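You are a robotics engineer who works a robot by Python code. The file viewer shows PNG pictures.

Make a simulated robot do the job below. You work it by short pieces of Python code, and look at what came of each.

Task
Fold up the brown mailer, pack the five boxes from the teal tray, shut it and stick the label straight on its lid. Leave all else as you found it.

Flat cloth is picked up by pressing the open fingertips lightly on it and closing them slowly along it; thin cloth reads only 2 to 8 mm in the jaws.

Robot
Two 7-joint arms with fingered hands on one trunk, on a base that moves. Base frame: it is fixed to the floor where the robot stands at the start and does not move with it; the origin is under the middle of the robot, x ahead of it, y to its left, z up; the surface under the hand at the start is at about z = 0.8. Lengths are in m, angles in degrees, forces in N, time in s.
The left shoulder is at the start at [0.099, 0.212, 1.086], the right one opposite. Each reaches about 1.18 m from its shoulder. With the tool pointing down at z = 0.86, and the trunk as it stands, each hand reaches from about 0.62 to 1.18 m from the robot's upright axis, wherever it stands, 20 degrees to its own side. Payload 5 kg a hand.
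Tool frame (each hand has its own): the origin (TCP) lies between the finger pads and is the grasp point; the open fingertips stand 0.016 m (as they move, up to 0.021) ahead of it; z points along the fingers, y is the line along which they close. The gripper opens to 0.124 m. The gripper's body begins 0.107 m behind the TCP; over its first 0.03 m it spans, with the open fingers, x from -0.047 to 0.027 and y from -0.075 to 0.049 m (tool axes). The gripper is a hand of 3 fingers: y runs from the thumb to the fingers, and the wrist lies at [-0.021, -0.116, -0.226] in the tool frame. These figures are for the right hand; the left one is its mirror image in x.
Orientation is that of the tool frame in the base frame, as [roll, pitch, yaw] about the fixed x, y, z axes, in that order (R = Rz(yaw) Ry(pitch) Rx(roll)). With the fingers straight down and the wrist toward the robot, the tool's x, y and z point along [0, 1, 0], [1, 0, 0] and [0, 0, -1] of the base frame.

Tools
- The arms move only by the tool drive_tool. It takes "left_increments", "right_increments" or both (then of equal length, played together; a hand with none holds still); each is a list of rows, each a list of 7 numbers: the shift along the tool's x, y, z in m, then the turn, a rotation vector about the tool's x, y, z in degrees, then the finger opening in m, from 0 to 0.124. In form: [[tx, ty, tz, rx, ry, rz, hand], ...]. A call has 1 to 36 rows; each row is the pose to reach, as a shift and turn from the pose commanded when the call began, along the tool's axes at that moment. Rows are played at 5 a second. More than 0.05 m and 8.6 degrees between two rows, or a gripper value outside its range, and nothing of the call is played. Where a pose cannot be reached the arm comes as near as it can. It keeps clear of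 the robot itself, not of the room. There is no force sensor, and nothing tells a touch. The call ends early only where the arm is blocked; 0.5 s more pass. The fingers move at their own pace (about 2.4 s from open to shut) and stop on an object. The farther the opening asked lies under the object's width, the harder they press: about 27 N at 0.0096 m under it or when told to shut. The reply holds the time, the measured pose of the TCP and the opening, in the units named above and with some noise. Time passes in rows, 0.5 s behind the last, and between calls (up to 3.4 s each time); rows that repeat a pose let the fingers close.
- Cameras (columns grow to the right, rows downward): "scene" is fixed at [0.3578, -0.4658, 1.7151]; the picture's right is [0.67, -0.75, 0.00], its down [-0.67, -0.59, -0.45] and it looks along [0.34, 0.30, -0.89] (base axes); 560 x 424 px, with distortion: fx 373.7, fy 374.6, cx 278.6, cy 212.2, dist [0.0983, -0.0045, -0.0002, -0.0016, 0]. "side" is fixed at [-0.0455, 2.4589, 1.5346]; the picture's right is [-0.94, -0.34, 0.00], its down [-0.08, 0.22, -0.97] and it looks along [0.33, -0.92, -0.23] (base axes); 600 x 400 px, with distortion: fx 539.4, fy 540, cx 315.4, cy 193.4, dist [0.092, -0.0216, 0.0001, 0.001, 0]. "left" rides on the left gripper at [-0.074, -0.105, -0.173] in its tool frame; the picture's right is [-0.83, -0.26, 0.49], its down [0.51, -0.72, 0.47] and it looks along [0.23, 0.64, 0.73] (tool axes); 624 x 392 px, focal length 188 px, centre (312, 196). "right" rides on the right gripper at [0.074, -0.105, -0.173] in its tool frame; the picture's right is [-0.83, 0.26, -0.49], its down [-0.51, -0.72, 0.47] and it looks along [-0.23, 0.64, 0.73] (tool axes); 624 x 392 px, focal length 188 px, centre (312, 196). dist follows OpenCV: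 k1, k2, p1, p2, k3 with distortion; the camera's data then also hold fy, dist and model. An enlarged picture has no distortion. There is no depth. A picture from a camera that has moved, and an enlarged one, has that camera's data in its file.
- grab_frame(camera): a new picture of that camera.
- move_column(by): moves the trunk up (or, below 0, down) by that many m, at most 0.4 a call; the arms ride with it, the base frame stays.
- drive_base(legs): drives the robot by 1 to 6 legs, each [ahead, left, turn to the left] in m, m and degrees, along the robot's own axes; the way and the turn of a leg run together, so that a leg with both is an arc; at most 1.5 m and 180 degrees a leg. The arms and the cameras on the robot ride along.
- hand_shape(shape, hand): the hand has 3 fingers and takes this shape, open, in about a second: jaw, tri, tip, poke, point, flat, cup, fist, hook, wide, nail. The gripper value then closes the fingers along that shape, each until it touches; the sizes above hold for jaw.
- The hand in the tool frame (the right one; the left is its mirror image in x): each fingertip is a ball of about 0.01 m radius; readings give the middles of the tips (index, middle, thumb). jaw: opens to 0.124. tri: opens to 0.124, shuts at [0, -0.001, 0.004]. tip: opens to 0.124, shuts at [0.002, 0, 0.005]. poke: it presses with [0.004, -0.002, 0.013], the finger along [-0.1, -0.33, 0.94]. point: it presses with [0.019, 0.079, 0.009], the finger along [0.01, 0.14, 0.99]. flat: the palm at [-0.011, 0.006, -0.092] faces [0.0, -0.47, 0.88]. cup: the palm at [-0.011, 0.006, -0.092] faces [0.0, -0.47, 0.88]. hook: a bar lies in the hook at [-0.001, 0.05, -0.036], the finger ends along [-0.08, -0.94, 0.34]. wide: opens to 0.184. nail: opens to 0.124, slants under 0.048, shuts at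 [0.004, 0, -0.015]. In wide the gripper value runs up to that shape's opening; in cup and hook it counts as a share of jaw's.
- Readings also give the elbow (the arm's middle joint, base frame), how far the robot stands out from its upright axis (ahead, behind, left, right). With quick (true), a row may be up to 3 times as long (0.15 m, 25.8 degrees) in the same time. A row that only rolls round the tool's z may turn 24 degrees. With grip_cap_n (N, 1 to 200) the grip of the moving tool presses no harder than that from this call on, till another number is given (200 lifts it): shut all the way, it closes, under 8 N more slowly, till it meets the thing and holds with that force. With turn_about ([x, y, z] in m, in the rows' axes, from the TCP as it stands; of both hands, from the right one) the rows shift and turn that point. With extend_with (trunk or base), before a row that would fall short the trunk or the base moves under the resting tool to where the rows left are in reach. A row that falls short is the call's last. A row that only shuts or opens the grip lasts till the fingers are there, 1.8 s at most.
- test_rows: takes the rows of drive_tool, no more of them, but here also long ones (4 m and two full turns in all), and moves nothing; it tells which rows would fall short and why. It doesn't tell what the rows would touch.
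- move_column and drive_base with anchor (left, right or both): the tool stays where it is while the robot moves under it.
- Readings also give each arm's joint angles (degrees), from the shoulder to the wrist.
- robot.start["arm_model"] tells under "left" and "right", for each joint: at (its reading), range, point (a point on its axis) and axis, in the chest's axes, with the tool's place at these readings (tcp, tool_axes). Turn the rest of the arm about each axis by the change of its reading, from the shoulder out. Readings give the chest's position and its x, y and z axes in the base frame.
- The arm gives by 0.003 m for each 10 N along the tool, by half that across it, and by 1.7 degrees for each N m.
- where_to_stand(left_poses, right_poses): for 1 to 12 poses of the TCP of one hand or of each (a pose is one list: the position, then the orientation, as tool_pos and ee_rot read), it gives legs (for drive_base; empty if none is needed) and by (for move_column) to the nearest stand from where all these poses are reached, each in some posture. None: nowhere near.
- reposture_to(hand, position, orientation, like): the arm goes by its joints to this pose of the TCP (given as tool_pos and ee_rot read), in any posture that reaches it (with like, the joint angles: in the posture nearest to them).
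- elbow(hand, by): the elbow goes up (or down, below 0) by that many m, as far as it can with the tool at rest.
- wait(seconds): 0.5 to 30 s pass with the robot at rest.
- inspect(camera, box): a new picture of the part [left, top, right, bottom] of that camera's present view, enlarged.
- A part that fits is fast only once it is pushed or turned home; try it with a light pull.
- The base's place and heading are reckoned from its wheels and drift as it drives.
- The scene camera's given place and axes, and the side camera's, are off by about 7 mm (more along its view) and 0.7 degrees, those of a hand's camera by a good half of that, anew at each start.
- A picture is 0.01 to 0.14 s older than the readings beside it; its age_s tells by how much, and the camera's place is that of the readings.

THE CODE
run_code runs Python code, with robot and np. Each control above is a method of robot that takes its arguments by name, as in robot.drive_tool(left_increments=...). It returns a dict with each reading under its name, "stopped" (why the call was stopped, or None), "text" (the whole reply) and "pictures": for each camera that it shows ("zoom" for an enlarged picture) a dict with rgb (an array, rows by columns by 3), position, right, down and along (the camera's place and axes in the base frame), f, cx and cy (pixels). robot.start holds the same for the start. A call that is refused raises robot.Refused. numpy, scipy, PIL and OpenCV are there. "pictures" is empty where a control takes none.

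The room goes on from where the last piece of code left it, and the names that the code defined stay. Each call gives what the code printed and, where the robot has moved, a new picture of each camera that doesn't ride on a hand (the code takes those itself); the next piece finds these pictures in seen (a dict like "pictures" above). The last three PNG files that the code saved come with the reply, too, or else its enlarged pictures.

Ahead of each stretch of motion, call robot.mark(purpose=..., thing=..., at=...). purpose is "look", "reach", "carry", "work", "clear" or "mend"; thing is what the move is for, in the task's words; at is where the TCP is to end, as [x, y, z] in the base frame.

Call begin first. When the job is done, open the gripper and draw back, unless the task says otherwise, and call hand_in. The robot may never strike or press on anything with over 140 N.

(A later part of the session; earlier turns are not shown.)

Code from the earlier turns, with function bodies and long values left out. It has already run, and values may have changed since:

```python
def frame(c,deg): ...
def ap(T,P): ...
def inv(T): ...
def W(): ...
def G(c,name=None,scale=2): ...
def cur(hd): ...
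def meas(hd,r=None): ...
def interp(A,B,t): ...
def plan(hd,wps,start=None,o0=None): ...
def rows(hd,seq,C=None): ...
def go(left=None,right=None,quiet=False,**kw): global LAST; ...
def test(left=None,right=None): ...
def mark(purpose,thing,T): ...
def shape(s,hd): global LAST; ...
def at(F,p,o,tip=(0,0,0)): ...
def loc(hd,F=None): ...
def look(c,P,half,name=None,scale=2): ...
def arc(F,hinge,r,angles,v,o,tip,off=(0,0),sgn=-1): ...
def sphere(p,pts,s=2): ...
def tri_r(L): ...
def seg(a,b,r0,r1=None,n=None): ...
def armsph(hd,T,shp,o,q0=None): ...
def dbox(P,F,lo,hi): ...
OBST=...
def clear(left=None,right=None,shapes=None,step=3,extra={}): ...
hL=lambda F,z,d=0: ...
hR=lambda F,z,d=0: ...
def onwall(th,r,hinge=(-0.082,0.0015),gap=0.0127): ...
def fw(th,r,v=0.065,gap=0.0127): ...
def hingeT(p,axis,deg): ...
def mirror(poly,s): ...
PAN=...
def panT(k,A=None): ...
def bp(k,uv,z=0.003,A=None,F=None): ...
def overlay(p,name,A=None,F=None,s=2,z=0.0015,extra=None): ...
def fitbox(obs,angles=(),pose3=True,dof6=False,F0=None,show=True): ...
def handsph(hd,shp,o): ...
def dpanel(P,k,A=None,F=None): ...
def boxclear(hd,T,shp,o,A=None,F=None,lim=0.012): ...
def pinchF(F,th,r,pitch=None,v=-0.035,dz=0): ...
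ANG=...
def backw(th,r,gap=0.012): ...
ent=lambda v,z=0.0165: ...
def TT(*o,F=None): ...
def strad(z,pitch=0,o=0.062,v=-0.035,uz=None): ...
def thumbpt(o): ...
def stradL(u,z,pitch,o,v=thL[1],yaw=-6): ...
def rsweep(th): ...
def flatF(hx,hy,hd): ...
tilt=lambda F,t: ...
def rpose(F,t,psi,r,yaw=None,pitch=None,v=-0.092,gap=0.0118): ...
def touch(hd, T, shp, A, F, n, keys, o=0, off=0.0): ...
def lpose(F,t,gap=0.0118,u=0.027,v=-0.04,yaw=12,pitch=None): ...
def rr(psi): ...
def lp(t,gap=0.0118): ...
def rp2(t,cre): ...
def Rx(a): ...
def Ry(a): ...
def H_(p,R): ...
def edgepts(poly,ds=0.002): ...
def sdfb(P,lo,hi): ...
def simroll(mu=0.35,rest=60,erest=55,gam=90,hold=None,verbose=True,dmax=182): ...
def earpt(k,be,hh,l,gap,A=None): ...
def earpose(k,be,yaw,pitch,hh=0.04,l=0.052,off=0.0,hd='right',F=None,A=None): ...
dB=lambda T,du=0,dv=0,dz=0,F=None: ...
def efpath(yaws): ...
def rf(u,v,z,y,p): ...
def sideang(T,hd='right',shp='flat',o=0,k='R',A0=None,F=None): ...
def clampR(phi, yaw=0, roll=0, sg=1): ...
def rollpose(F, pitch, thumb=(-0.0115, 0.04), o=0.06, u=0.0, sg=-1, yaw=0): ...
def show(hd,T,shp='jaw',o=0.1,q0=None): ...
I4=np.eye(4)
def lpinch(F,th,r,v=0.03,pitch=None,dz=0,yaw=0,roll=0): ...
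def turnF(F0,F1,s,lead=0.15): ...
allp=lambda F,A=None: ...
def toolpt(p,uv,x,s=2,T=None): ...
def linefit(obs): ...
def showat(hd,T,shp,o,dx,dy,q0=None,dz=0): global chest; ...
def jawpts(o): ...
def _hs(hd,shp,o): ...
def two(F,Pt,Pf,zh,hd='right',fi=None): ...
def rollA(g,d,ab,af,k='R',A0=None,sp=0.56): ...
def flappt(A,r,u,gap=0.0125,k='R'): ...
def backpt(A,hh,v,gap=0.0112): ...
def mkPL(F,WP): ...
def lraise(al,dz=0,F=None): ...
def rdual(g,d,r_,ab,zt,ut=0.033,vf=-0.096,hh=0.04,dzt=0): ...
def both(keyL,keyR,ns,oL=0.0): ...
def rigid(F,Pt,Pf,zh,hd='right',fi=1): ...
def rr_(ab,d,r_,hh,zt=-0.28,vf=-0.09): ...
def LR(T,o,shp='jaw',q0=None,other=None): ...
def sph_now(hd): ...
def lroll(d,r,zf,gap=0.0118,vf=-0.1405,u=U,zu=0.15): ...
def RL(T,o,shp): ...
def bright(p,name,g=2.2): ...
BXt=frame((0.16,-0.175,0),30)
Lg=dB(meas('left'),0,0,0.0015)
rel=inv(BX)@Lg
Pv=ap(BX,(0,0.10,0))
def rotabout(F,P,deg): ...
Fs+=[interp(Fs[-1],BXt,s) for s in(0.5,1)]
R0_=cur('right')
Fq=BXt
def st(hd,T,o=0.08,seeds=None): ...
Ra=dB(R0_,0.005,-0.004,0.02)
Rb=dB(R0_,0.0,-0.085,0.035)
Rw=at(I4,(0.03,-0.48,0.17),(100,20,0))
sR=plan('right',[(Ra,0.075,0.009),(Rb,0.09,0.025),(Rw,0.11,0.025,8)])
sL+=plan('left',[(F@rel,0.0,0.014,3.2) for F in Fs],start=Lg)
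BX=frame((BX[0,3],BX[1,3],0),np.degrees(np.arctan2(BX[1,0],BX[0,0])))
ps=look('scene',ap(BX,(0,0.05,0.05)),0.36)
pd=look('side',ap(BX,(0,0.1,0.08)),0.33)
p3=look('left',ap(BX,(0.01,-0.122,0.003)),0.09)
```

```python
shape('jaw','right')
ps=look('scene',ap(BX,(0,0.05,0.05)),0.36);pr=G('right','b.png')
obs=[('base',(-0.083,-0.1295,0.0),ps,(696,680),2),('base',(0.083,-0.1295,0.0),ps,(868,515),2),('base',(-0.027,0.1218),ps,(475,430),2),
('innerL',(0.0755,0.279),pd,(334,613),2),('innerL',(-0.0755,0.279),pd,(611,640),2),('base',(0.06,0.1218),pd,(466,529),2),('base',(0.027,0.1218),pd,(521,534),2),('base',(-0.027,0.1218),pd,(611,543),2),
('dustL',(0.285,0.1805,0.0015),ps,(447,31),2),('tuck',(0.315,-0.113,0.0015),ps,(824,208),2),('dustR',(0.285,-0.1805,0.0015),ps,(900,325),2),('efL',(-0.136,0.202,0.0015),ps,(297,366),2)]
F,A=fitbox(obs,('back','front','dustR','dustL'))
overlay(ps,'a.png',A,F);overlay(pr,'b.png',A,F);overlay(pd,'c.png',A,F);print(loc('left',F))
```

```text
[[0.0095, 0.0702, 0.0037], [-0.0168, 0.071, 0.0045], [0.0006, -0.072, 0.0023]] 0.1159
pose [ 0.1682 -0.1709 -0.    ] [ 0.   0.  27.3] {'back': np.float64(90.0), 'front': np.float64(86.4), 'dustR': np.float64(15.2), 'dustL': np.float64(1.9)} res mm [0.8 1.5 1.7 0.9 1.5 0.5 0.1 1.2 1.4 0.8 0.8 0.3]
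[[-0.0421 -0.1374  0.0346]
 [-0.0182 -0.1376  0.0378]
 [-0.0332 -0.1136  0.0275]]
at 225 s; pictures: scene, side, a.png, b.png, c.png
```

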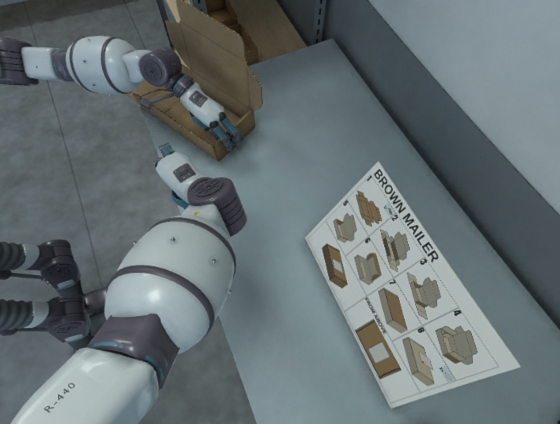

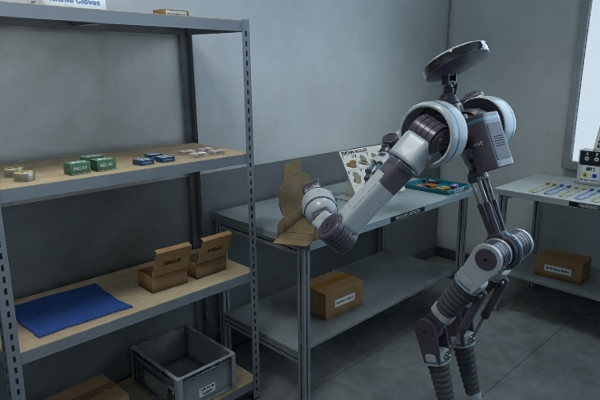

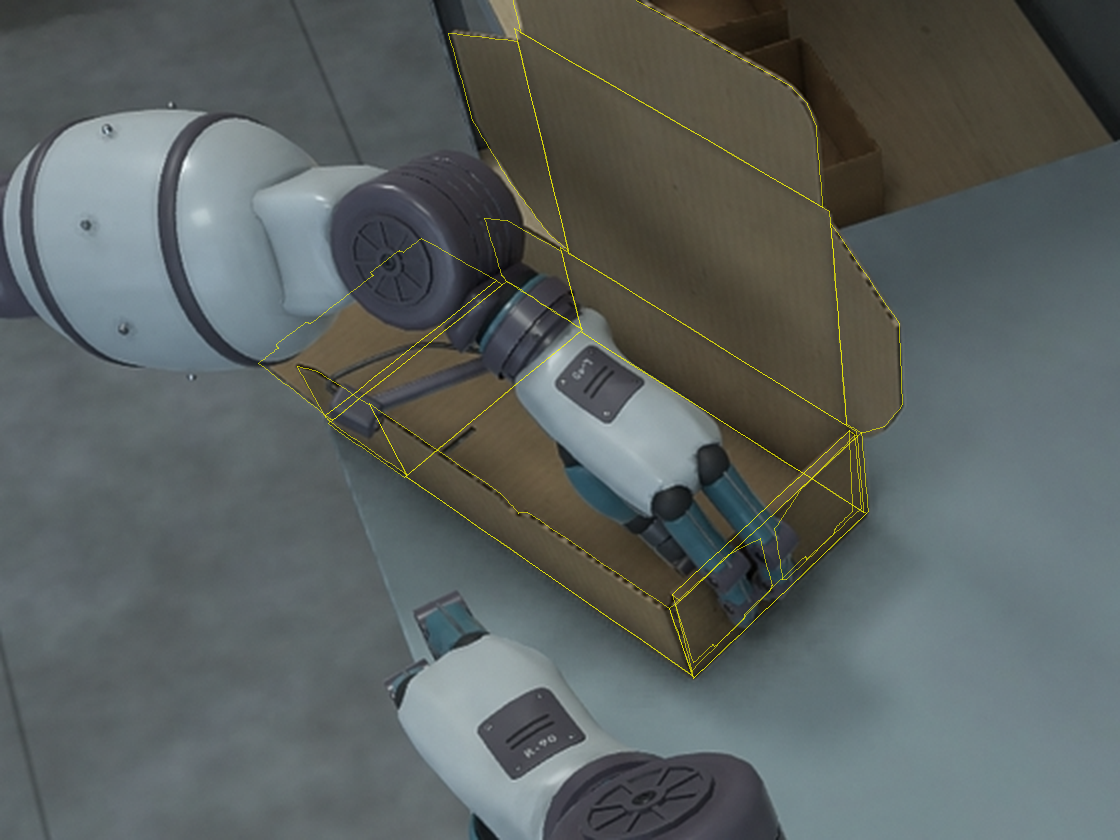

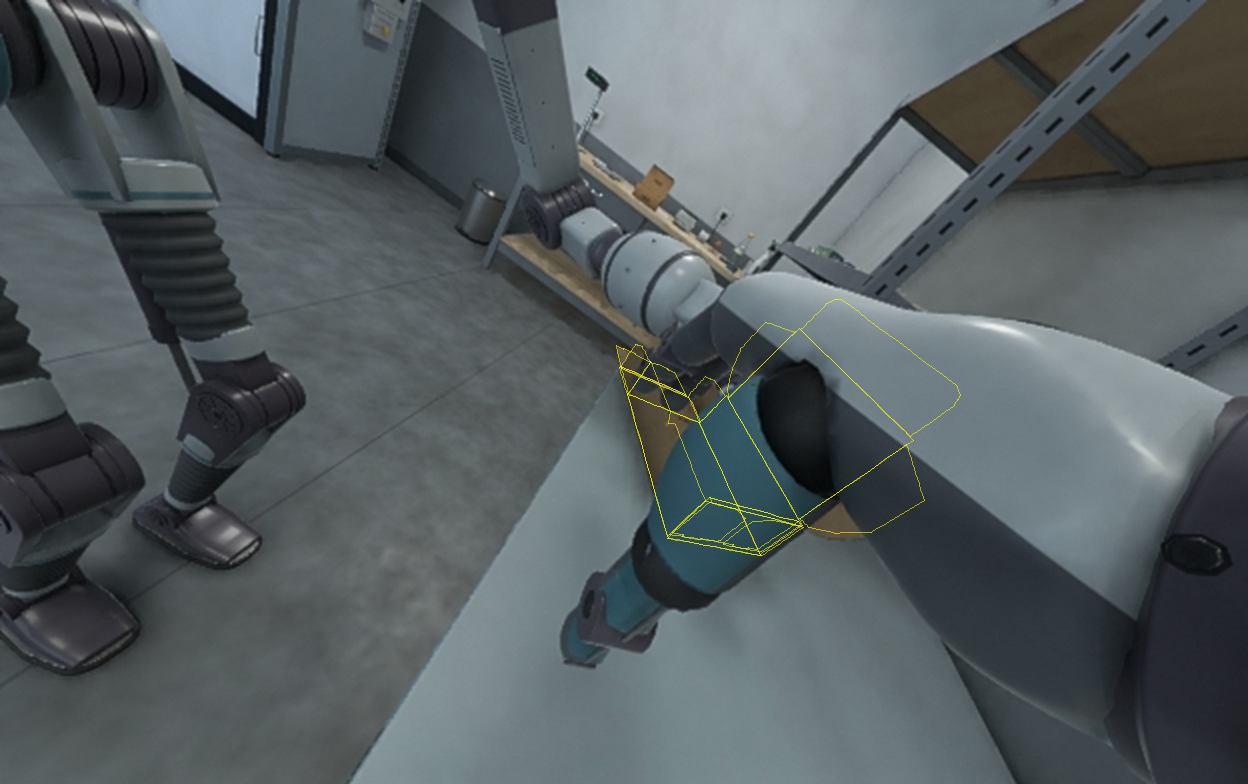

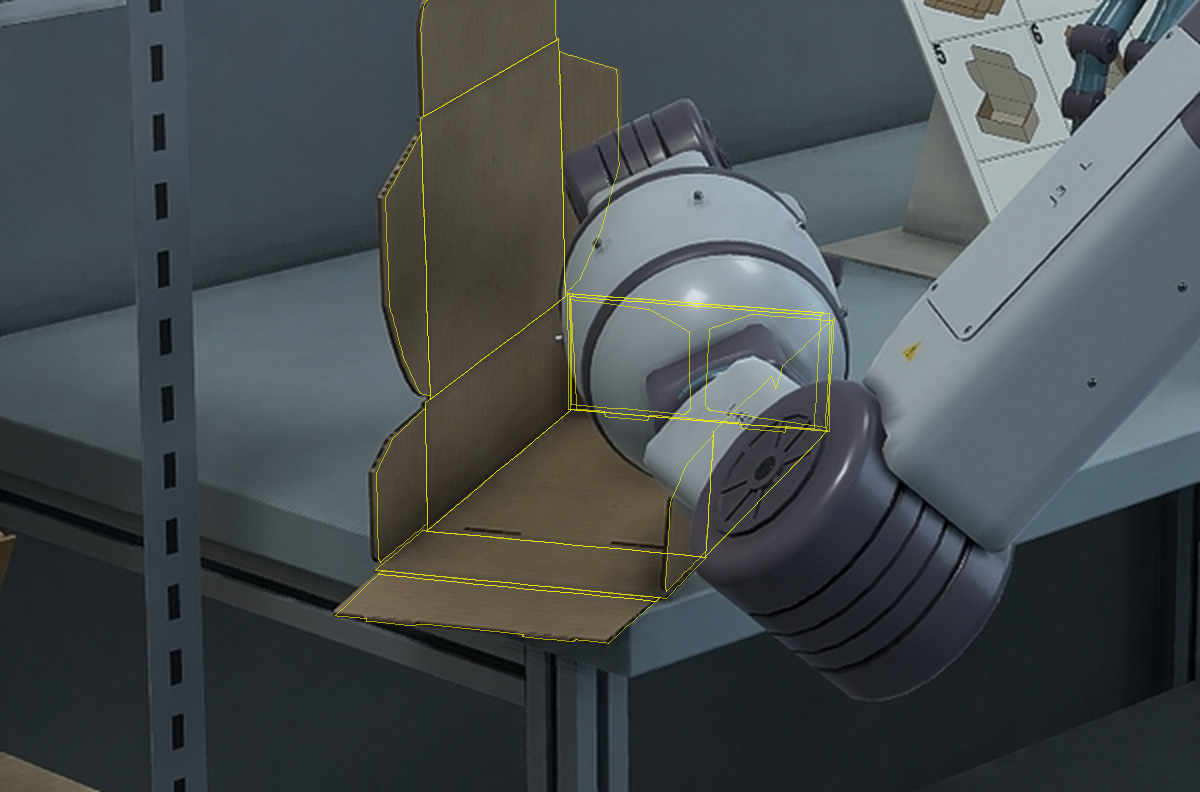

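```python
BX=F;ANG.update(A)
Lo=dB(cur('left'),0,0.002,0.008)
mark('clear','right side wall of the mailer',Lo)
go(left=plan('left',[(dB(cur('left'),0,0,0.001),0.022,0.004),(Lo,0.05,0.004)],o0=0.008),grip_cap_n=200)
p3=look('left',ap(BX,(0.0,-0.122,0.02)),0.12);bright(p3,'b.png',2.0);p4=look('left',ap(BX,(0.05,-0.122,0.003)),0.036);bright(p4,'c.png',2.5)
ps=look('scene',ap(BX,(0,-0.05,0.05)),0.25);overlay(ps,'a.png')
```

```text
["left joints allow a turn about the tool's z of: [180.0, -140.0]"]
left pos [ 0.1931 -0.2953  0.0432] err mm [-0.2 -0.9  1.3] rot err [-0.1  0.1  0.1] w 0.0386 jaw q [48, 36, -35, 103, 69, -45, -35] elb [-0.27  0.12  0.13]
   tips [[0.2009, -0.3273, 0.0517], [0.2205, -0.3149, 0.0537], [0.1816, -0.2727, 0.0267]]
right pos [ 0.0302 -0.4794  0.17  ] err mm [0.2 0.6 0. ] rot err [ 0.1 -0.1  0. ] w 0.116 jaw q [128, 58, -126, 113, -25, 42, 88] elb [-0.19 -0.95  0.53]
   tips [[0.0091, -0.4148, 0.1906], [0.0339, -0.4083, 0.1901], [0.0412, -0.5453, 0.1431]]
t 226.2 stopped None
at 229 s; pictures: scene, side, b.png, c.png, a.png
```

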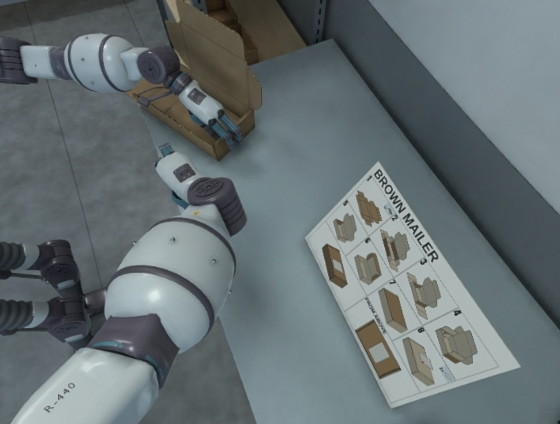

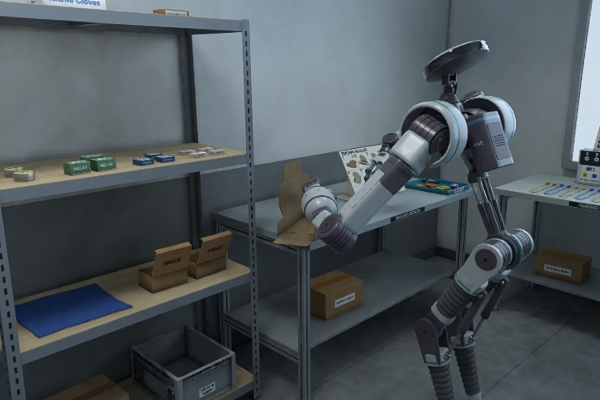

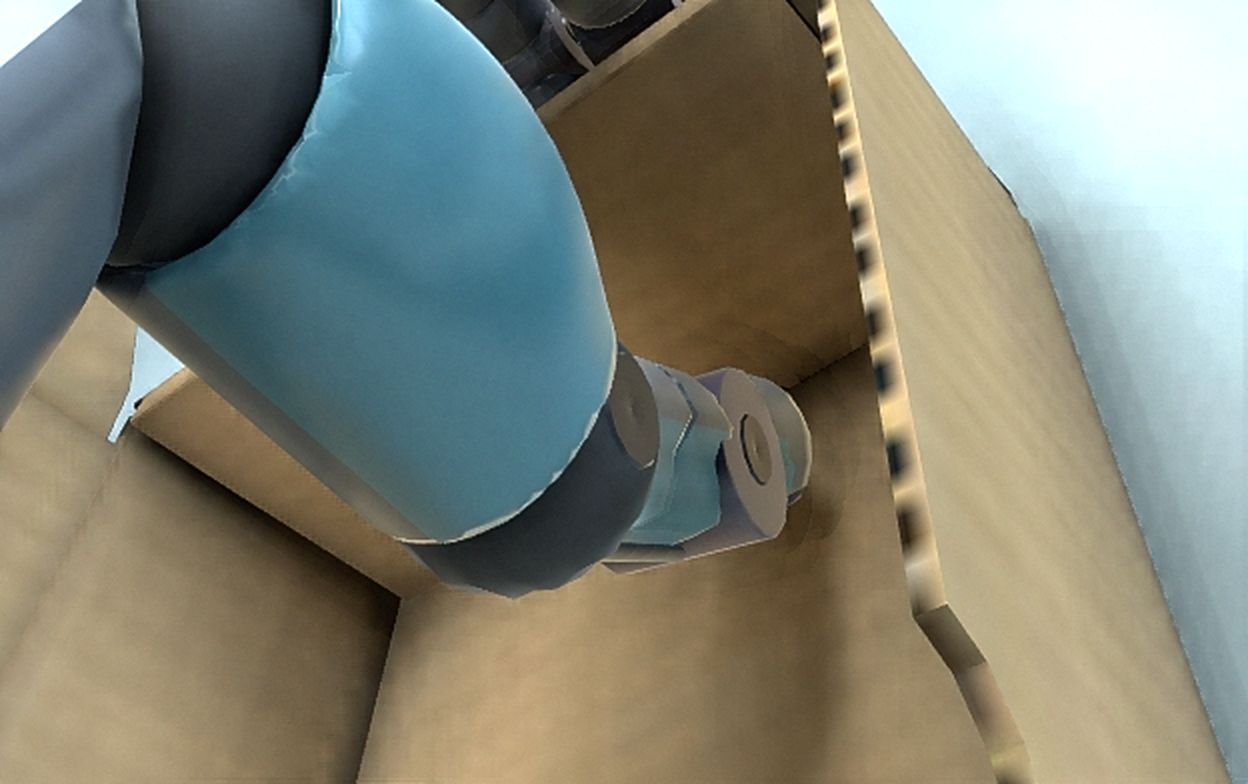

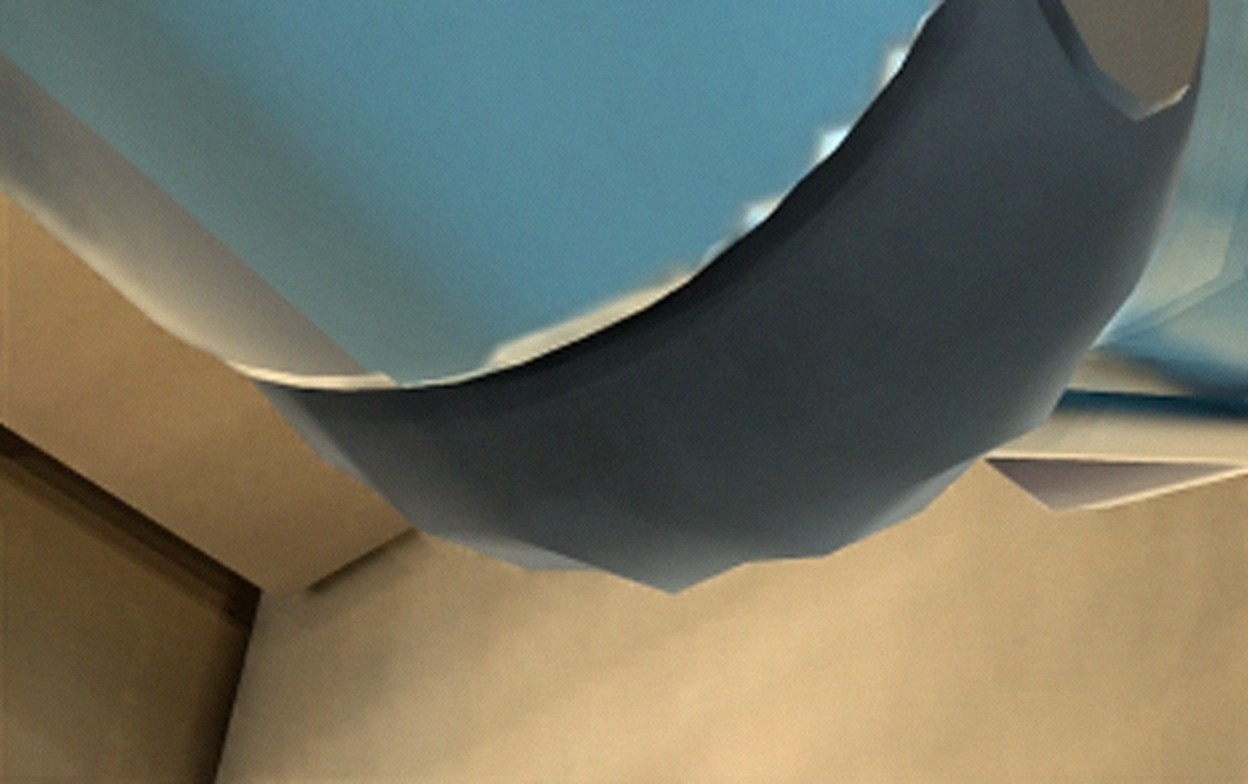

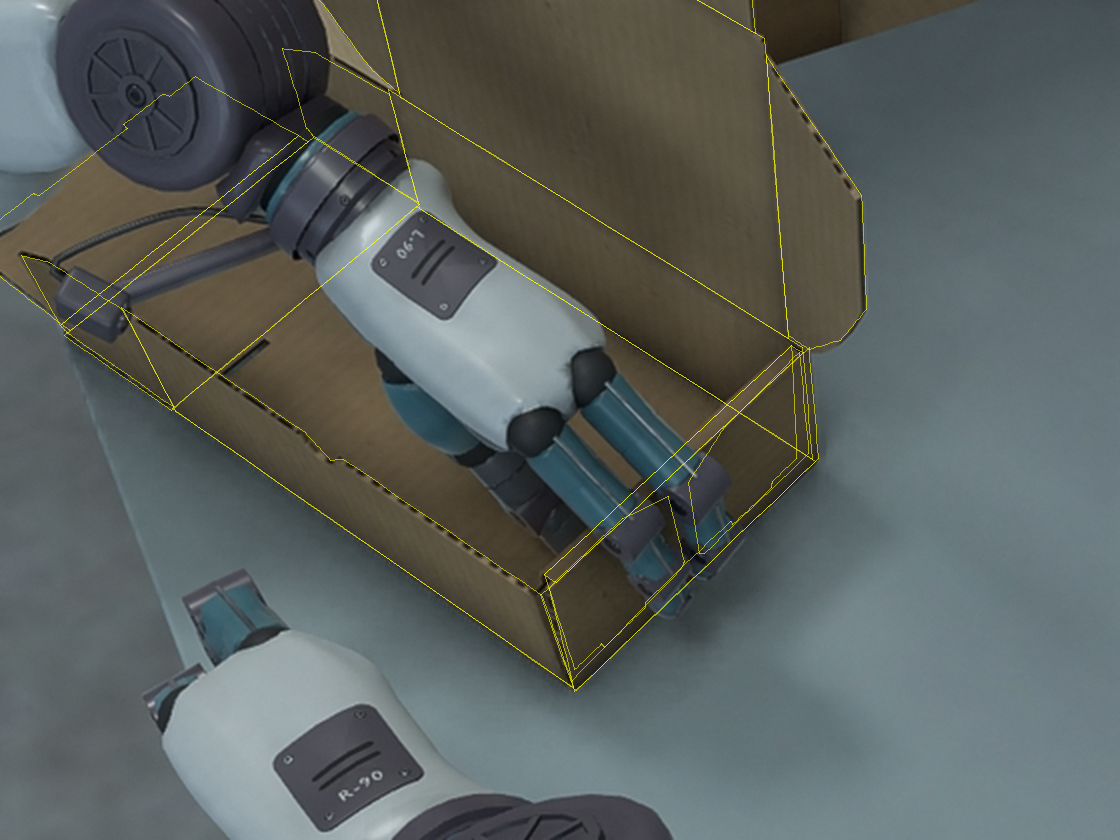

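```python
def earc(k,be,l,z=0.034,g=0.0125):
    b=np.radians(be)
    if k=='f': return np.array([-0.084+l*np.sin(b)-g*np.cos(b),0.125+l*np.cos(b)+g*np.sin(b),z])
    return np.array([0.0815-l*np.sin(b)+g*np.cos(b),0.125+l*np.cos(b)+g*np.sin(b),z])
def simpush(seq,hd,keys,A0,F=None,shp='jaw',others=None,verbose=True,lim=0.004):
    A=dict(A0);F=BX if F is None else F;out=[]
    for i,(T,o) in enumerate(seq):
        P,R=handsph(hd,shp,o);Pw=ap(T,P);info={}
        for k in keys:
            a0=A[k]
            while (dpanel(Pw,k,A,F)-R).min()<-0.0003 and A[k]<a0+60: A[k]+=1
            d=dpanel(Pw,k,A,F)-R;j=d.argmin()
            if d[j]<0.002:
                Q=ap(inv(F@panT(k,A)),Pw[j]);info[k]=(round(A[k]),(Q*1000).round().astype(int).tolist(),(P[j]*1000).round().astype(int).tolist())
        oth={k:round(float((dpanel(Pw,k,A,F)-R).min())*1000) for k in PAN if k not in keys and (dpanel(Pw,k,A,F)-R).min()<lim}
        if verbose: print(i,round(o,3),info,oth)
    return A
zh=(0,-0.82,-0.57)
K=[(earc('f',-8,0.058),(0.035,0.226,0.036)),(earc('f',25,0.058),(0.062,0.232,0.036)),(earc('f',55,0.058),(0.085,0.230,0.036)),(earc('f',76,0.058),(0.098,0.217,0.036)),(earc('f',88,0.058),(0.099,0.186,0.035)),
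   (earc('f',98,0.058),earc('b',28,0.06)),(earc('f',108,0.057),earc('b',62,0.058)),(earc('f',118,0.056),earc('b',95,0.056,g=0.015)),(earc('f',124,0.055),earc('b',124,0.054,g=0.018))]
KE=[two(BX,a,b,zh,'left') for a,b in K]
print([round(o,3) for T,o in KE])
sE=plan('left',[(T,min(o,0.124),0.009,6) for T,o in KE[1:]],start=KE[0][0],o0=min(KE[0][1],0.124))
A=simpush(sE,'left',['efL','ebL'],ANG)
```

```text
[0.127, 0.122, 0.123, 0.125, 0.114, 0.084, 0.055, 0.038, 0.037]
0 0.124 {'efL': (4, [-127, 199, -13], [0, -61, -18])} {}
1 0.123 {'efL': (11, [-127, 199, -13], [0, -61, -18])} {}
2 0.122 {'efL': (17, [-114, 181, -11], [0, -71, 2])} {}
3 0.122 {'efL': (26, [-114, 183, -12], [0, -71, 2])} {}
4 0.122 {'efL': (36, [-113, 181, -11], [0, -71, 2])} {}
5 0.122 {'efL': (46, [-113, 181, -11], [0, -71, 2])} {}
6 0.123 {'efL': (56, [-112, 183, -12], [0, -71, 2])} {}
7 0.123 {'efL': (65, [-112, 182, -11], [0, -72, 2])} {}
8 0.124 {'efL': (74, [-111, 183, -11], [0, -72, 2])} {}
9 0.121 {'efL': (80, [-111, 183, -11], [0, -70, 2])} {}
10 0.117 {'efL': (85, [-111, 183, -12], [0, -68, 2])} {}
11 0.11 {'efL': (90, [-111, 183, -12], [0, -65, 2]), 'ebL': (0, [104, 193, -10], [16, 65, 5])} {}
12 0.099 {'efL': (94, [-111, 183, -11], [0, -59, 2]), 'ebL': (12, [104, 192, -10], [16, 59, 5])} {}
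13 0.087 {'efL': (98, [-111, 183, -12], [0, -54, 3]), 'ebL': (24, [104, 192, -10], [16, 53, 5])} {}
14 0.075 {'efL': (102, [-111, 182, -12], [0, -48, 3]), 'ebL': (39, [123, 174, -10], [-9, 48, 5])} {}
15 0.064 {'efL': (106, [-111, 182, -12], [0, -42, 3]), 'ebL': (55, [123, 173, -10], [-9, 42, 5])} {}
16 0.053 {'efL': (110, [-111, 181, -12], [0, -37, 3]), 'ebL': (70, [123, 174, -10], [-9, 37, 5])} {}
17 0.045 {'efL': (114, [-111, 181, -11], [0, -33, 3]), 'ebL': (86, [123, 174, -10], [-9, 33, 5])} {}
18 0.038 {'efL': (119, [-111, 181, -12], [0, -30, 3]), 'ebL': (100, [123, 178, -10], [-9, 29, 5])} {}
19 0.038 {'efL': (120, [-111, 180, -11], [0, -30, 3]), 'ebL': (107, [123, 178, -10], [-9, 29, 5])} {}
20 0.038 {'efL': (122, [-111, 180, -11], [0, -30, 3]), 'ebL': (115, [123, 179, -11], [-9, 29, 5])} {}
21 0.038 {'efL': (124, [-111, 180, -12], [0, -29, 3]), 'ebL': (121, [124, 181, -10], [-9, 29, 5])} {}
22 0.037 {'efL': (124, [-111, 180, -11], [0, -29, 3]), 'ebL': (124, [124, 183, -10], [-9, 29, 5])} {}
at 229 s; pictures: none, as the robot has not moved
```

```python
K[4]=(earc('f',88,0.058),(0.099,0.182,0.035));KE=[two(BX,a,b,zh,'left') for a,b in K];KE=[(T,min(o,0.124)) for T,o in KE]
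L0=cur('left');E0=dB(KE[0][0],-0.005,0,0)
def mid(A_,B_,s,p,F=None):
    T=interp(A_,B_,s);T[:3,3]=ap(BX if F is None else F,p);return T
w1=dB(L0,0,0.012,0.07)
w2=mid(L0,E0,0.2,(-0.04,-0.04,0.135));w3=mid(L0,E0,0.75,(-0.05,0.15,0.14));w4=dB(E0,0,0.008,0.06)
sL=plan('left',[(w1,0.06,0.016),(w2,0.075,0.03,8),(w3,0.11,0.03,8),(w4,0.124,0.025,8),(E0,0.124,0.014)])
ST,oST=two(BX,(0,-0.052,0.0135),(0,0.038,0.0135),(0.12,0,-1),'right',)
ST=touch('right',ST,'jaw',ANG,BX,(0,0,-1),['base'],o=oST);print((inv(BX)@ST)[:3,3],oST)
R0_=cur('right')
r1=mid(R0_,ST,0.6,(-0.06,-0.08,0.15));r2=dB(ST,-0.003,0,0.06)
sR=plan('right',[(r1,0.09,0.025,6),(r2,oST,0.022),(dB(ST,0,0,0.006),oST,0.016),(dB(ST,0,0,-0.008),oST,0.005)])
d0=len(sL)-len(sR);sR=[(R0_,0.124)]*max(0,d0)+sR;print(len(sL),len(sR),d0)
clear(left=sL,right=sR,step=2);test(left=sL,right=sR)
for hd,s in(('left',sL),('right',sR)): print(hd,[(i,{k:v[0] for k,v in boxclear(hd,T,'jaw',o,lim=0.012).items()}) for i,(T,o) in enumerate(s) if boxclear(hd,T,'jaw',o,lim=0.012)])
sE=plan('left',[(T,o,0.009,6) for T,o in KE],start=E0,o0=0.124)
clear(left=sE,right=[sR[-1]],step=2)
```

```text
[-0.0022 -0.0069  0.018 ] 0.06946936762325696
24 24 1
clear: {('left', 'table(hand)'): (0.021, 0), ('right', 'table(hand)'): (-0.005, 23), 'LR': (0.027, 10)} ik err 0.0 {'left': [-1, 19, 16, 128, 26, -42, 63], 'right': [91, 14, -87, 74, -76, 60, 107]}
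left_increments 24 every row is in reach
left fingertips at the last pose, as now bent (base frame): [[0.787, 0.422, 0.843], [0.784, 0.435, 0.824], [0.719, 0.403, 0.834]]
right_increments 24 right hand would fall short: row 13, 14, 15, 16, 17, 18, 19, 20, 21, 22, 23, 24 (row 13: the arm would meet the other arm; short by 0.024 m and 2.0 degrees; another posture of the arm reaches the last pose; with extend_with the robot looks for a place from which the rows are in reach)
right fingertips at the last pose, as now bent (base frame): [[0.785, 0.279, 0.806], [0.81, 0.282, 0.808], [0.806, 0.136, 0.807]]
left [(20, {'efL': 9}), (21, {'efL': 6}), (22, {'efL': 4}), (23, {'efL': 5})]
right [(20, {'base': 4}), (21, {'base': -1}), (22, {'base': -6}), (23, {'base': -8})]
clear: {('left', 'post'): (0.072, 12), ('left', 'table(hand)'): (0.014, 23), ('right', 'table(hand)'): (-0.005, 0), 'LR': (0.032, 23)} ik err 0.0001 {'left': [10, 37, -1, 119, 30, -34, 70], 'right': [90, 14, -85, 74, -77, 61, 107]}
at 231 s; pictures: scene, side
```

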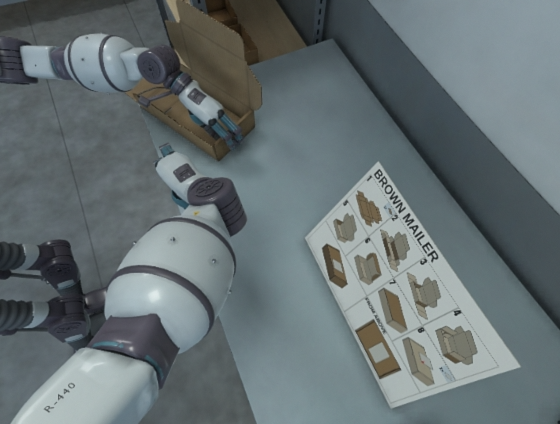

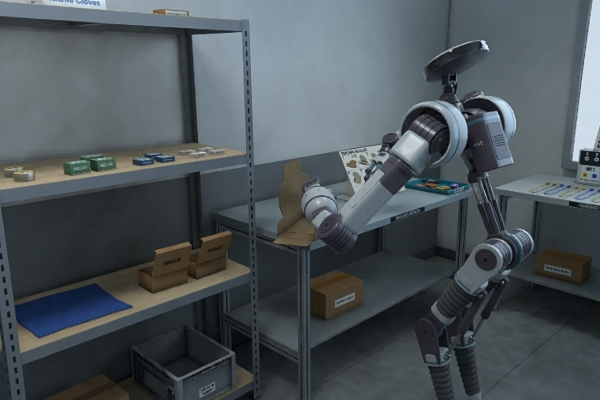

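```python
def test2(left,right):
    n=max(len(left),len(right));L_=list(left)+[left[-1]]*(n-len(left));R_=list(right)+[right[-1]]*(n-len(right))
    idx=np.unique(np.linspace(0,n-1,min(n,36)).round().astype(int))
    t=robot.test_rows(left_increments=rows('left',[L_[i] for i in idx]),right_increments=rows('right',[R_[i] for i in idx]))['text']
    t='\n'.join(l for l in t.split('\n') if 'fingertips' not in l);print(t);return 'fall short' not in t
sR=[(R0_,0.124)]*3+sR
clear(left=sL,right=sR,step=2)
if test2(sL,sR):
    mark('reach','left ears of the mailer',E0)
    go(left=sL,right=sR)
    print(loc('left'),loc('right'))
    ps=look('scene',ap(BX,(0,0.05,0.05)),0.36);overlay(ps,'a.png');pl=G('left');overlay(pl,'b.png');pr=G('right');overlay(pr,'c.png')
```

```text
clear: {('left', 'table(hand)'): (0.021, 0), ('right', 'table(hand)'): (-0.005, 26)} ik err 0.0 {'left': [-2, 20, 16, 128, 26, -42, 63], 'right': [91, 14, -87, 74, -76, 60, 107]}
every row is in reach
["left joints allow a turn about the tool's z of: [320.0, -80.0]", "right joints allow a turn about the tool's z of: [210.0, -350.0]"]
left pos [ 0.0399 -0.0079  0.0373] err mm [ 0.8  0.  -0.5] rot err [-0.1 -0.  -0. ] w 0.1184 jaw q [0, 13, 19, 127, 30, -45, 54] elb [-0.61 -0.02  0.04]
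   tips [[0.0948, 0.0347, 0.0445], [0.0873, 0.0477, 0.0249], [-0.0095, -0.0601, 0.0332]]
right pos [ 0.1693 -0.1779  0.0195] err mm [-0.2  0.2  9.5] rot err [-0.1  0.  -0.2] w 0.0703 jaw q [113, 9, -122, 74, -34, 41, 90] elb [ 0.01 -0.6   0.46]
   tips [[0.1403, -0.1432, 0.0146], [0.1606, -0.131, 0.0173], [0.1923, -0.217, 0.0149]]
t 239.7 stopped None
[[ 0.0289  0.2164  0.0445]
 [ 0.0283  0.2314  0.0249]
 [-0.1072  0.18    0.0332]] [[-0.0121  0.0374  0.0146]
 [ 0.0116  0.039   0.0173]
 [ 0.0002 -0.052   0.0149]]
at 240 s; pictures: scene, side, a.png, b.png, c.png
```

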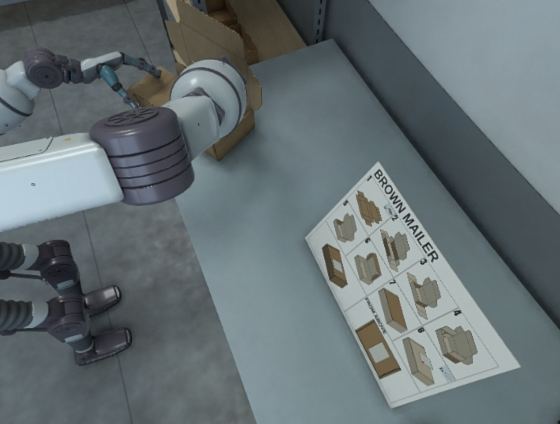

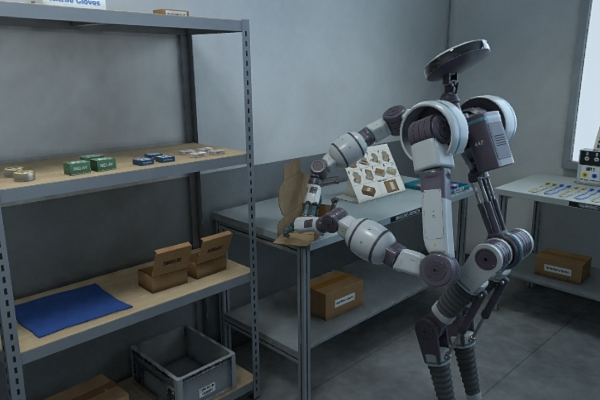

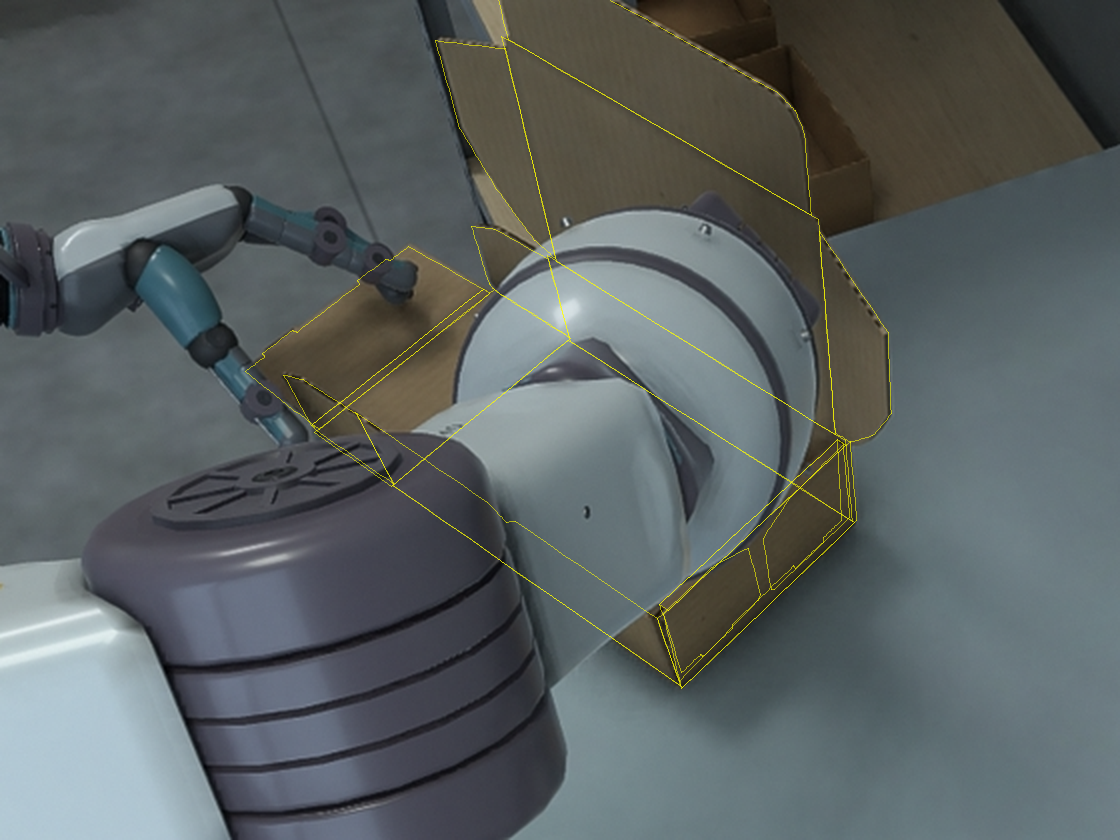

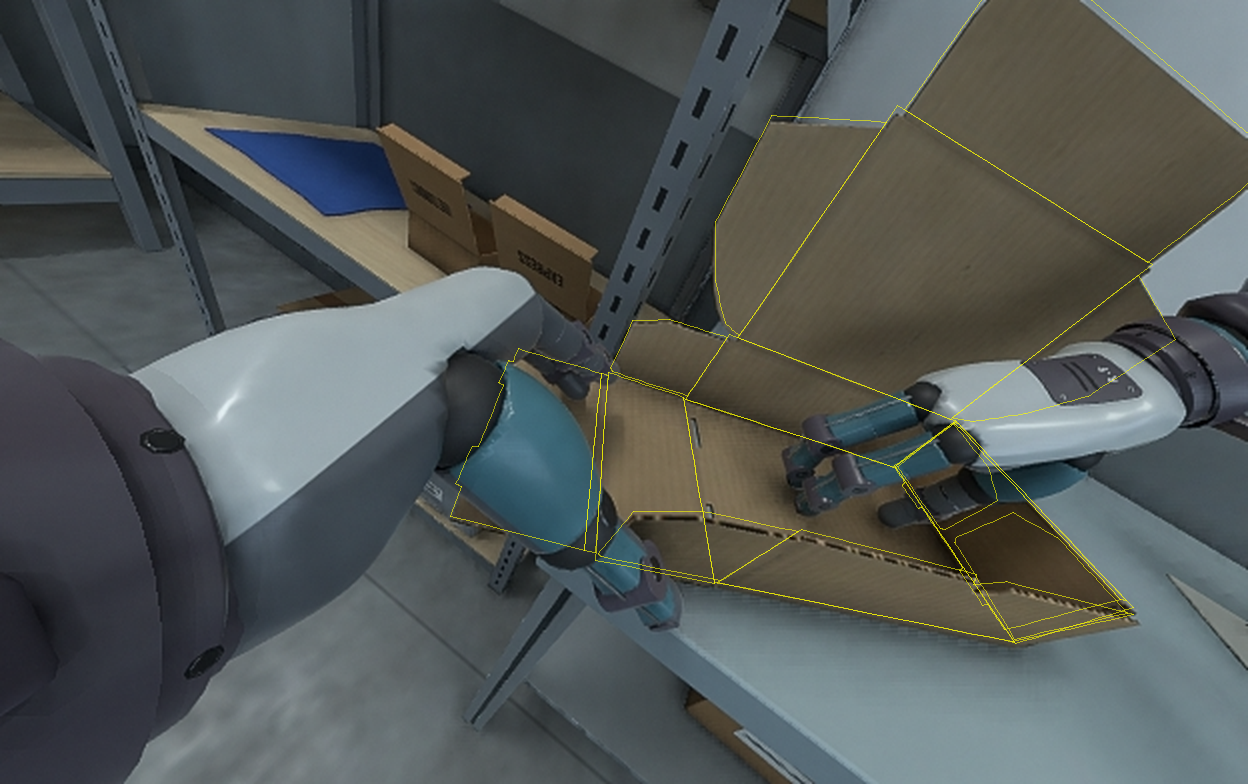

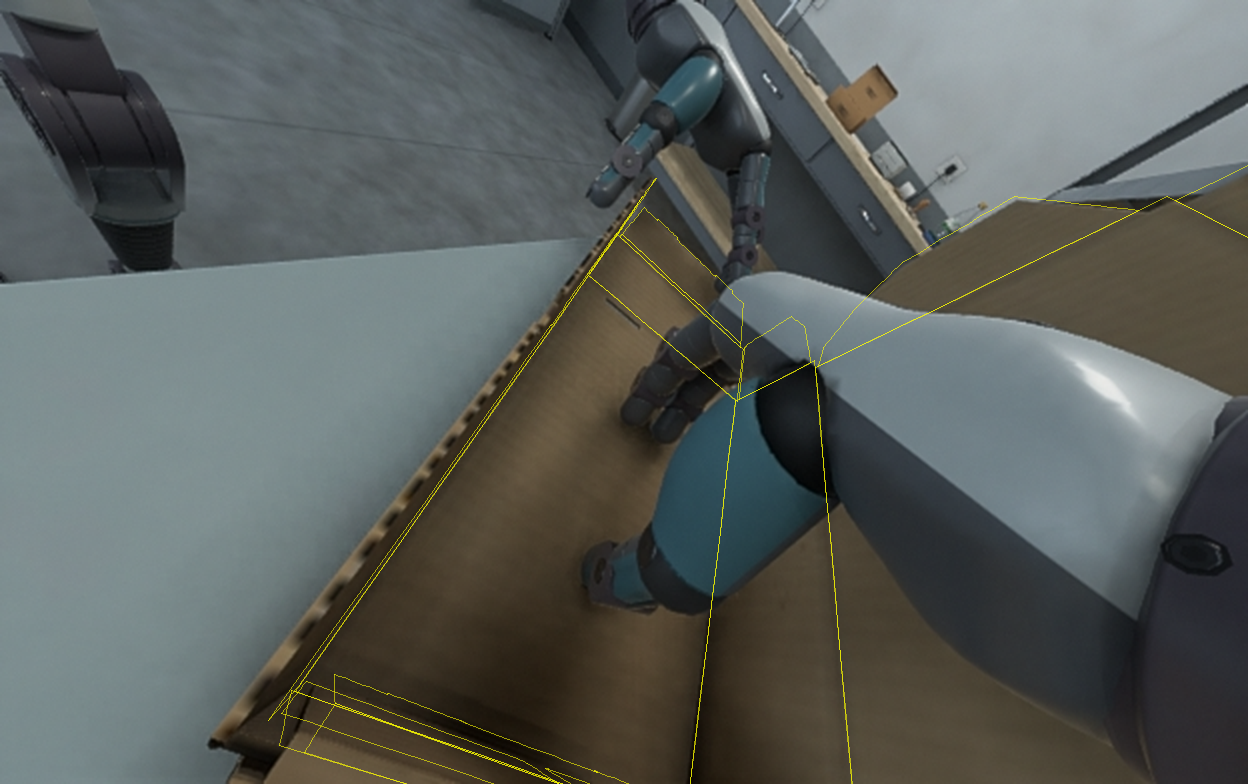

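```python
sE=plan('left',[(T,o,0.009,6) for T,o in KE])
Te,oe=KE[-1]
back=plan('left',[(dB(Te,0,0.07,0.006),0.034,0.016),(dB(Te,0,0.13,0.03),0.02,0.02)],start=Te,o0=oe)
mark('work','left ears of the mailer',Te)
go(left=sE+[sE[-1]]+back)
pl=look('left',ap(BX,(0,0.14,0.03)),0.16,'b.png');pd=look('side',ap(BX,(0,0.14,0.04)),0.2,'c.png');pr=look('right',ap(BX,(0,0.14,0.03)),0.16,'a.png')
```

```text
["left joints allow a turn about the tool's z of: [320.0, -130.0]"]
left pos [0.0556 0.0422 0.0687] err mm [-0.7  1.4  0.8] rot err [-0.  -0.1  0.4] w 0.0205 jaw q [-8, 53, 11, 120, 43, -21, 72] elb [-0.58  0.25  0.23]
   tips [[0.0756, 0.0443, 0.0733], [0.0698, 0.0569, 0.055], [0.0398, 0.0292, 0.0657]]
right pos [ 0.1685 -0.1771  0.02  ] err mm [-0.9  1.1 10. ] rot err [-0.2 -0.1 -0.2] w 0.069 jaw q [113, 8, -123, 74, -35, 41, 90] elb [ 0.01 -0.6   0.46]
   tips [[0.14, -0.1426, 0.0151], [0.1598, -0.1314, 0.0186], [0.1913, -0.2174, 0.0162]]
t 247.6 stopped None
at 248 s; pictures: scene, side, b.png, c.png, a.png
```

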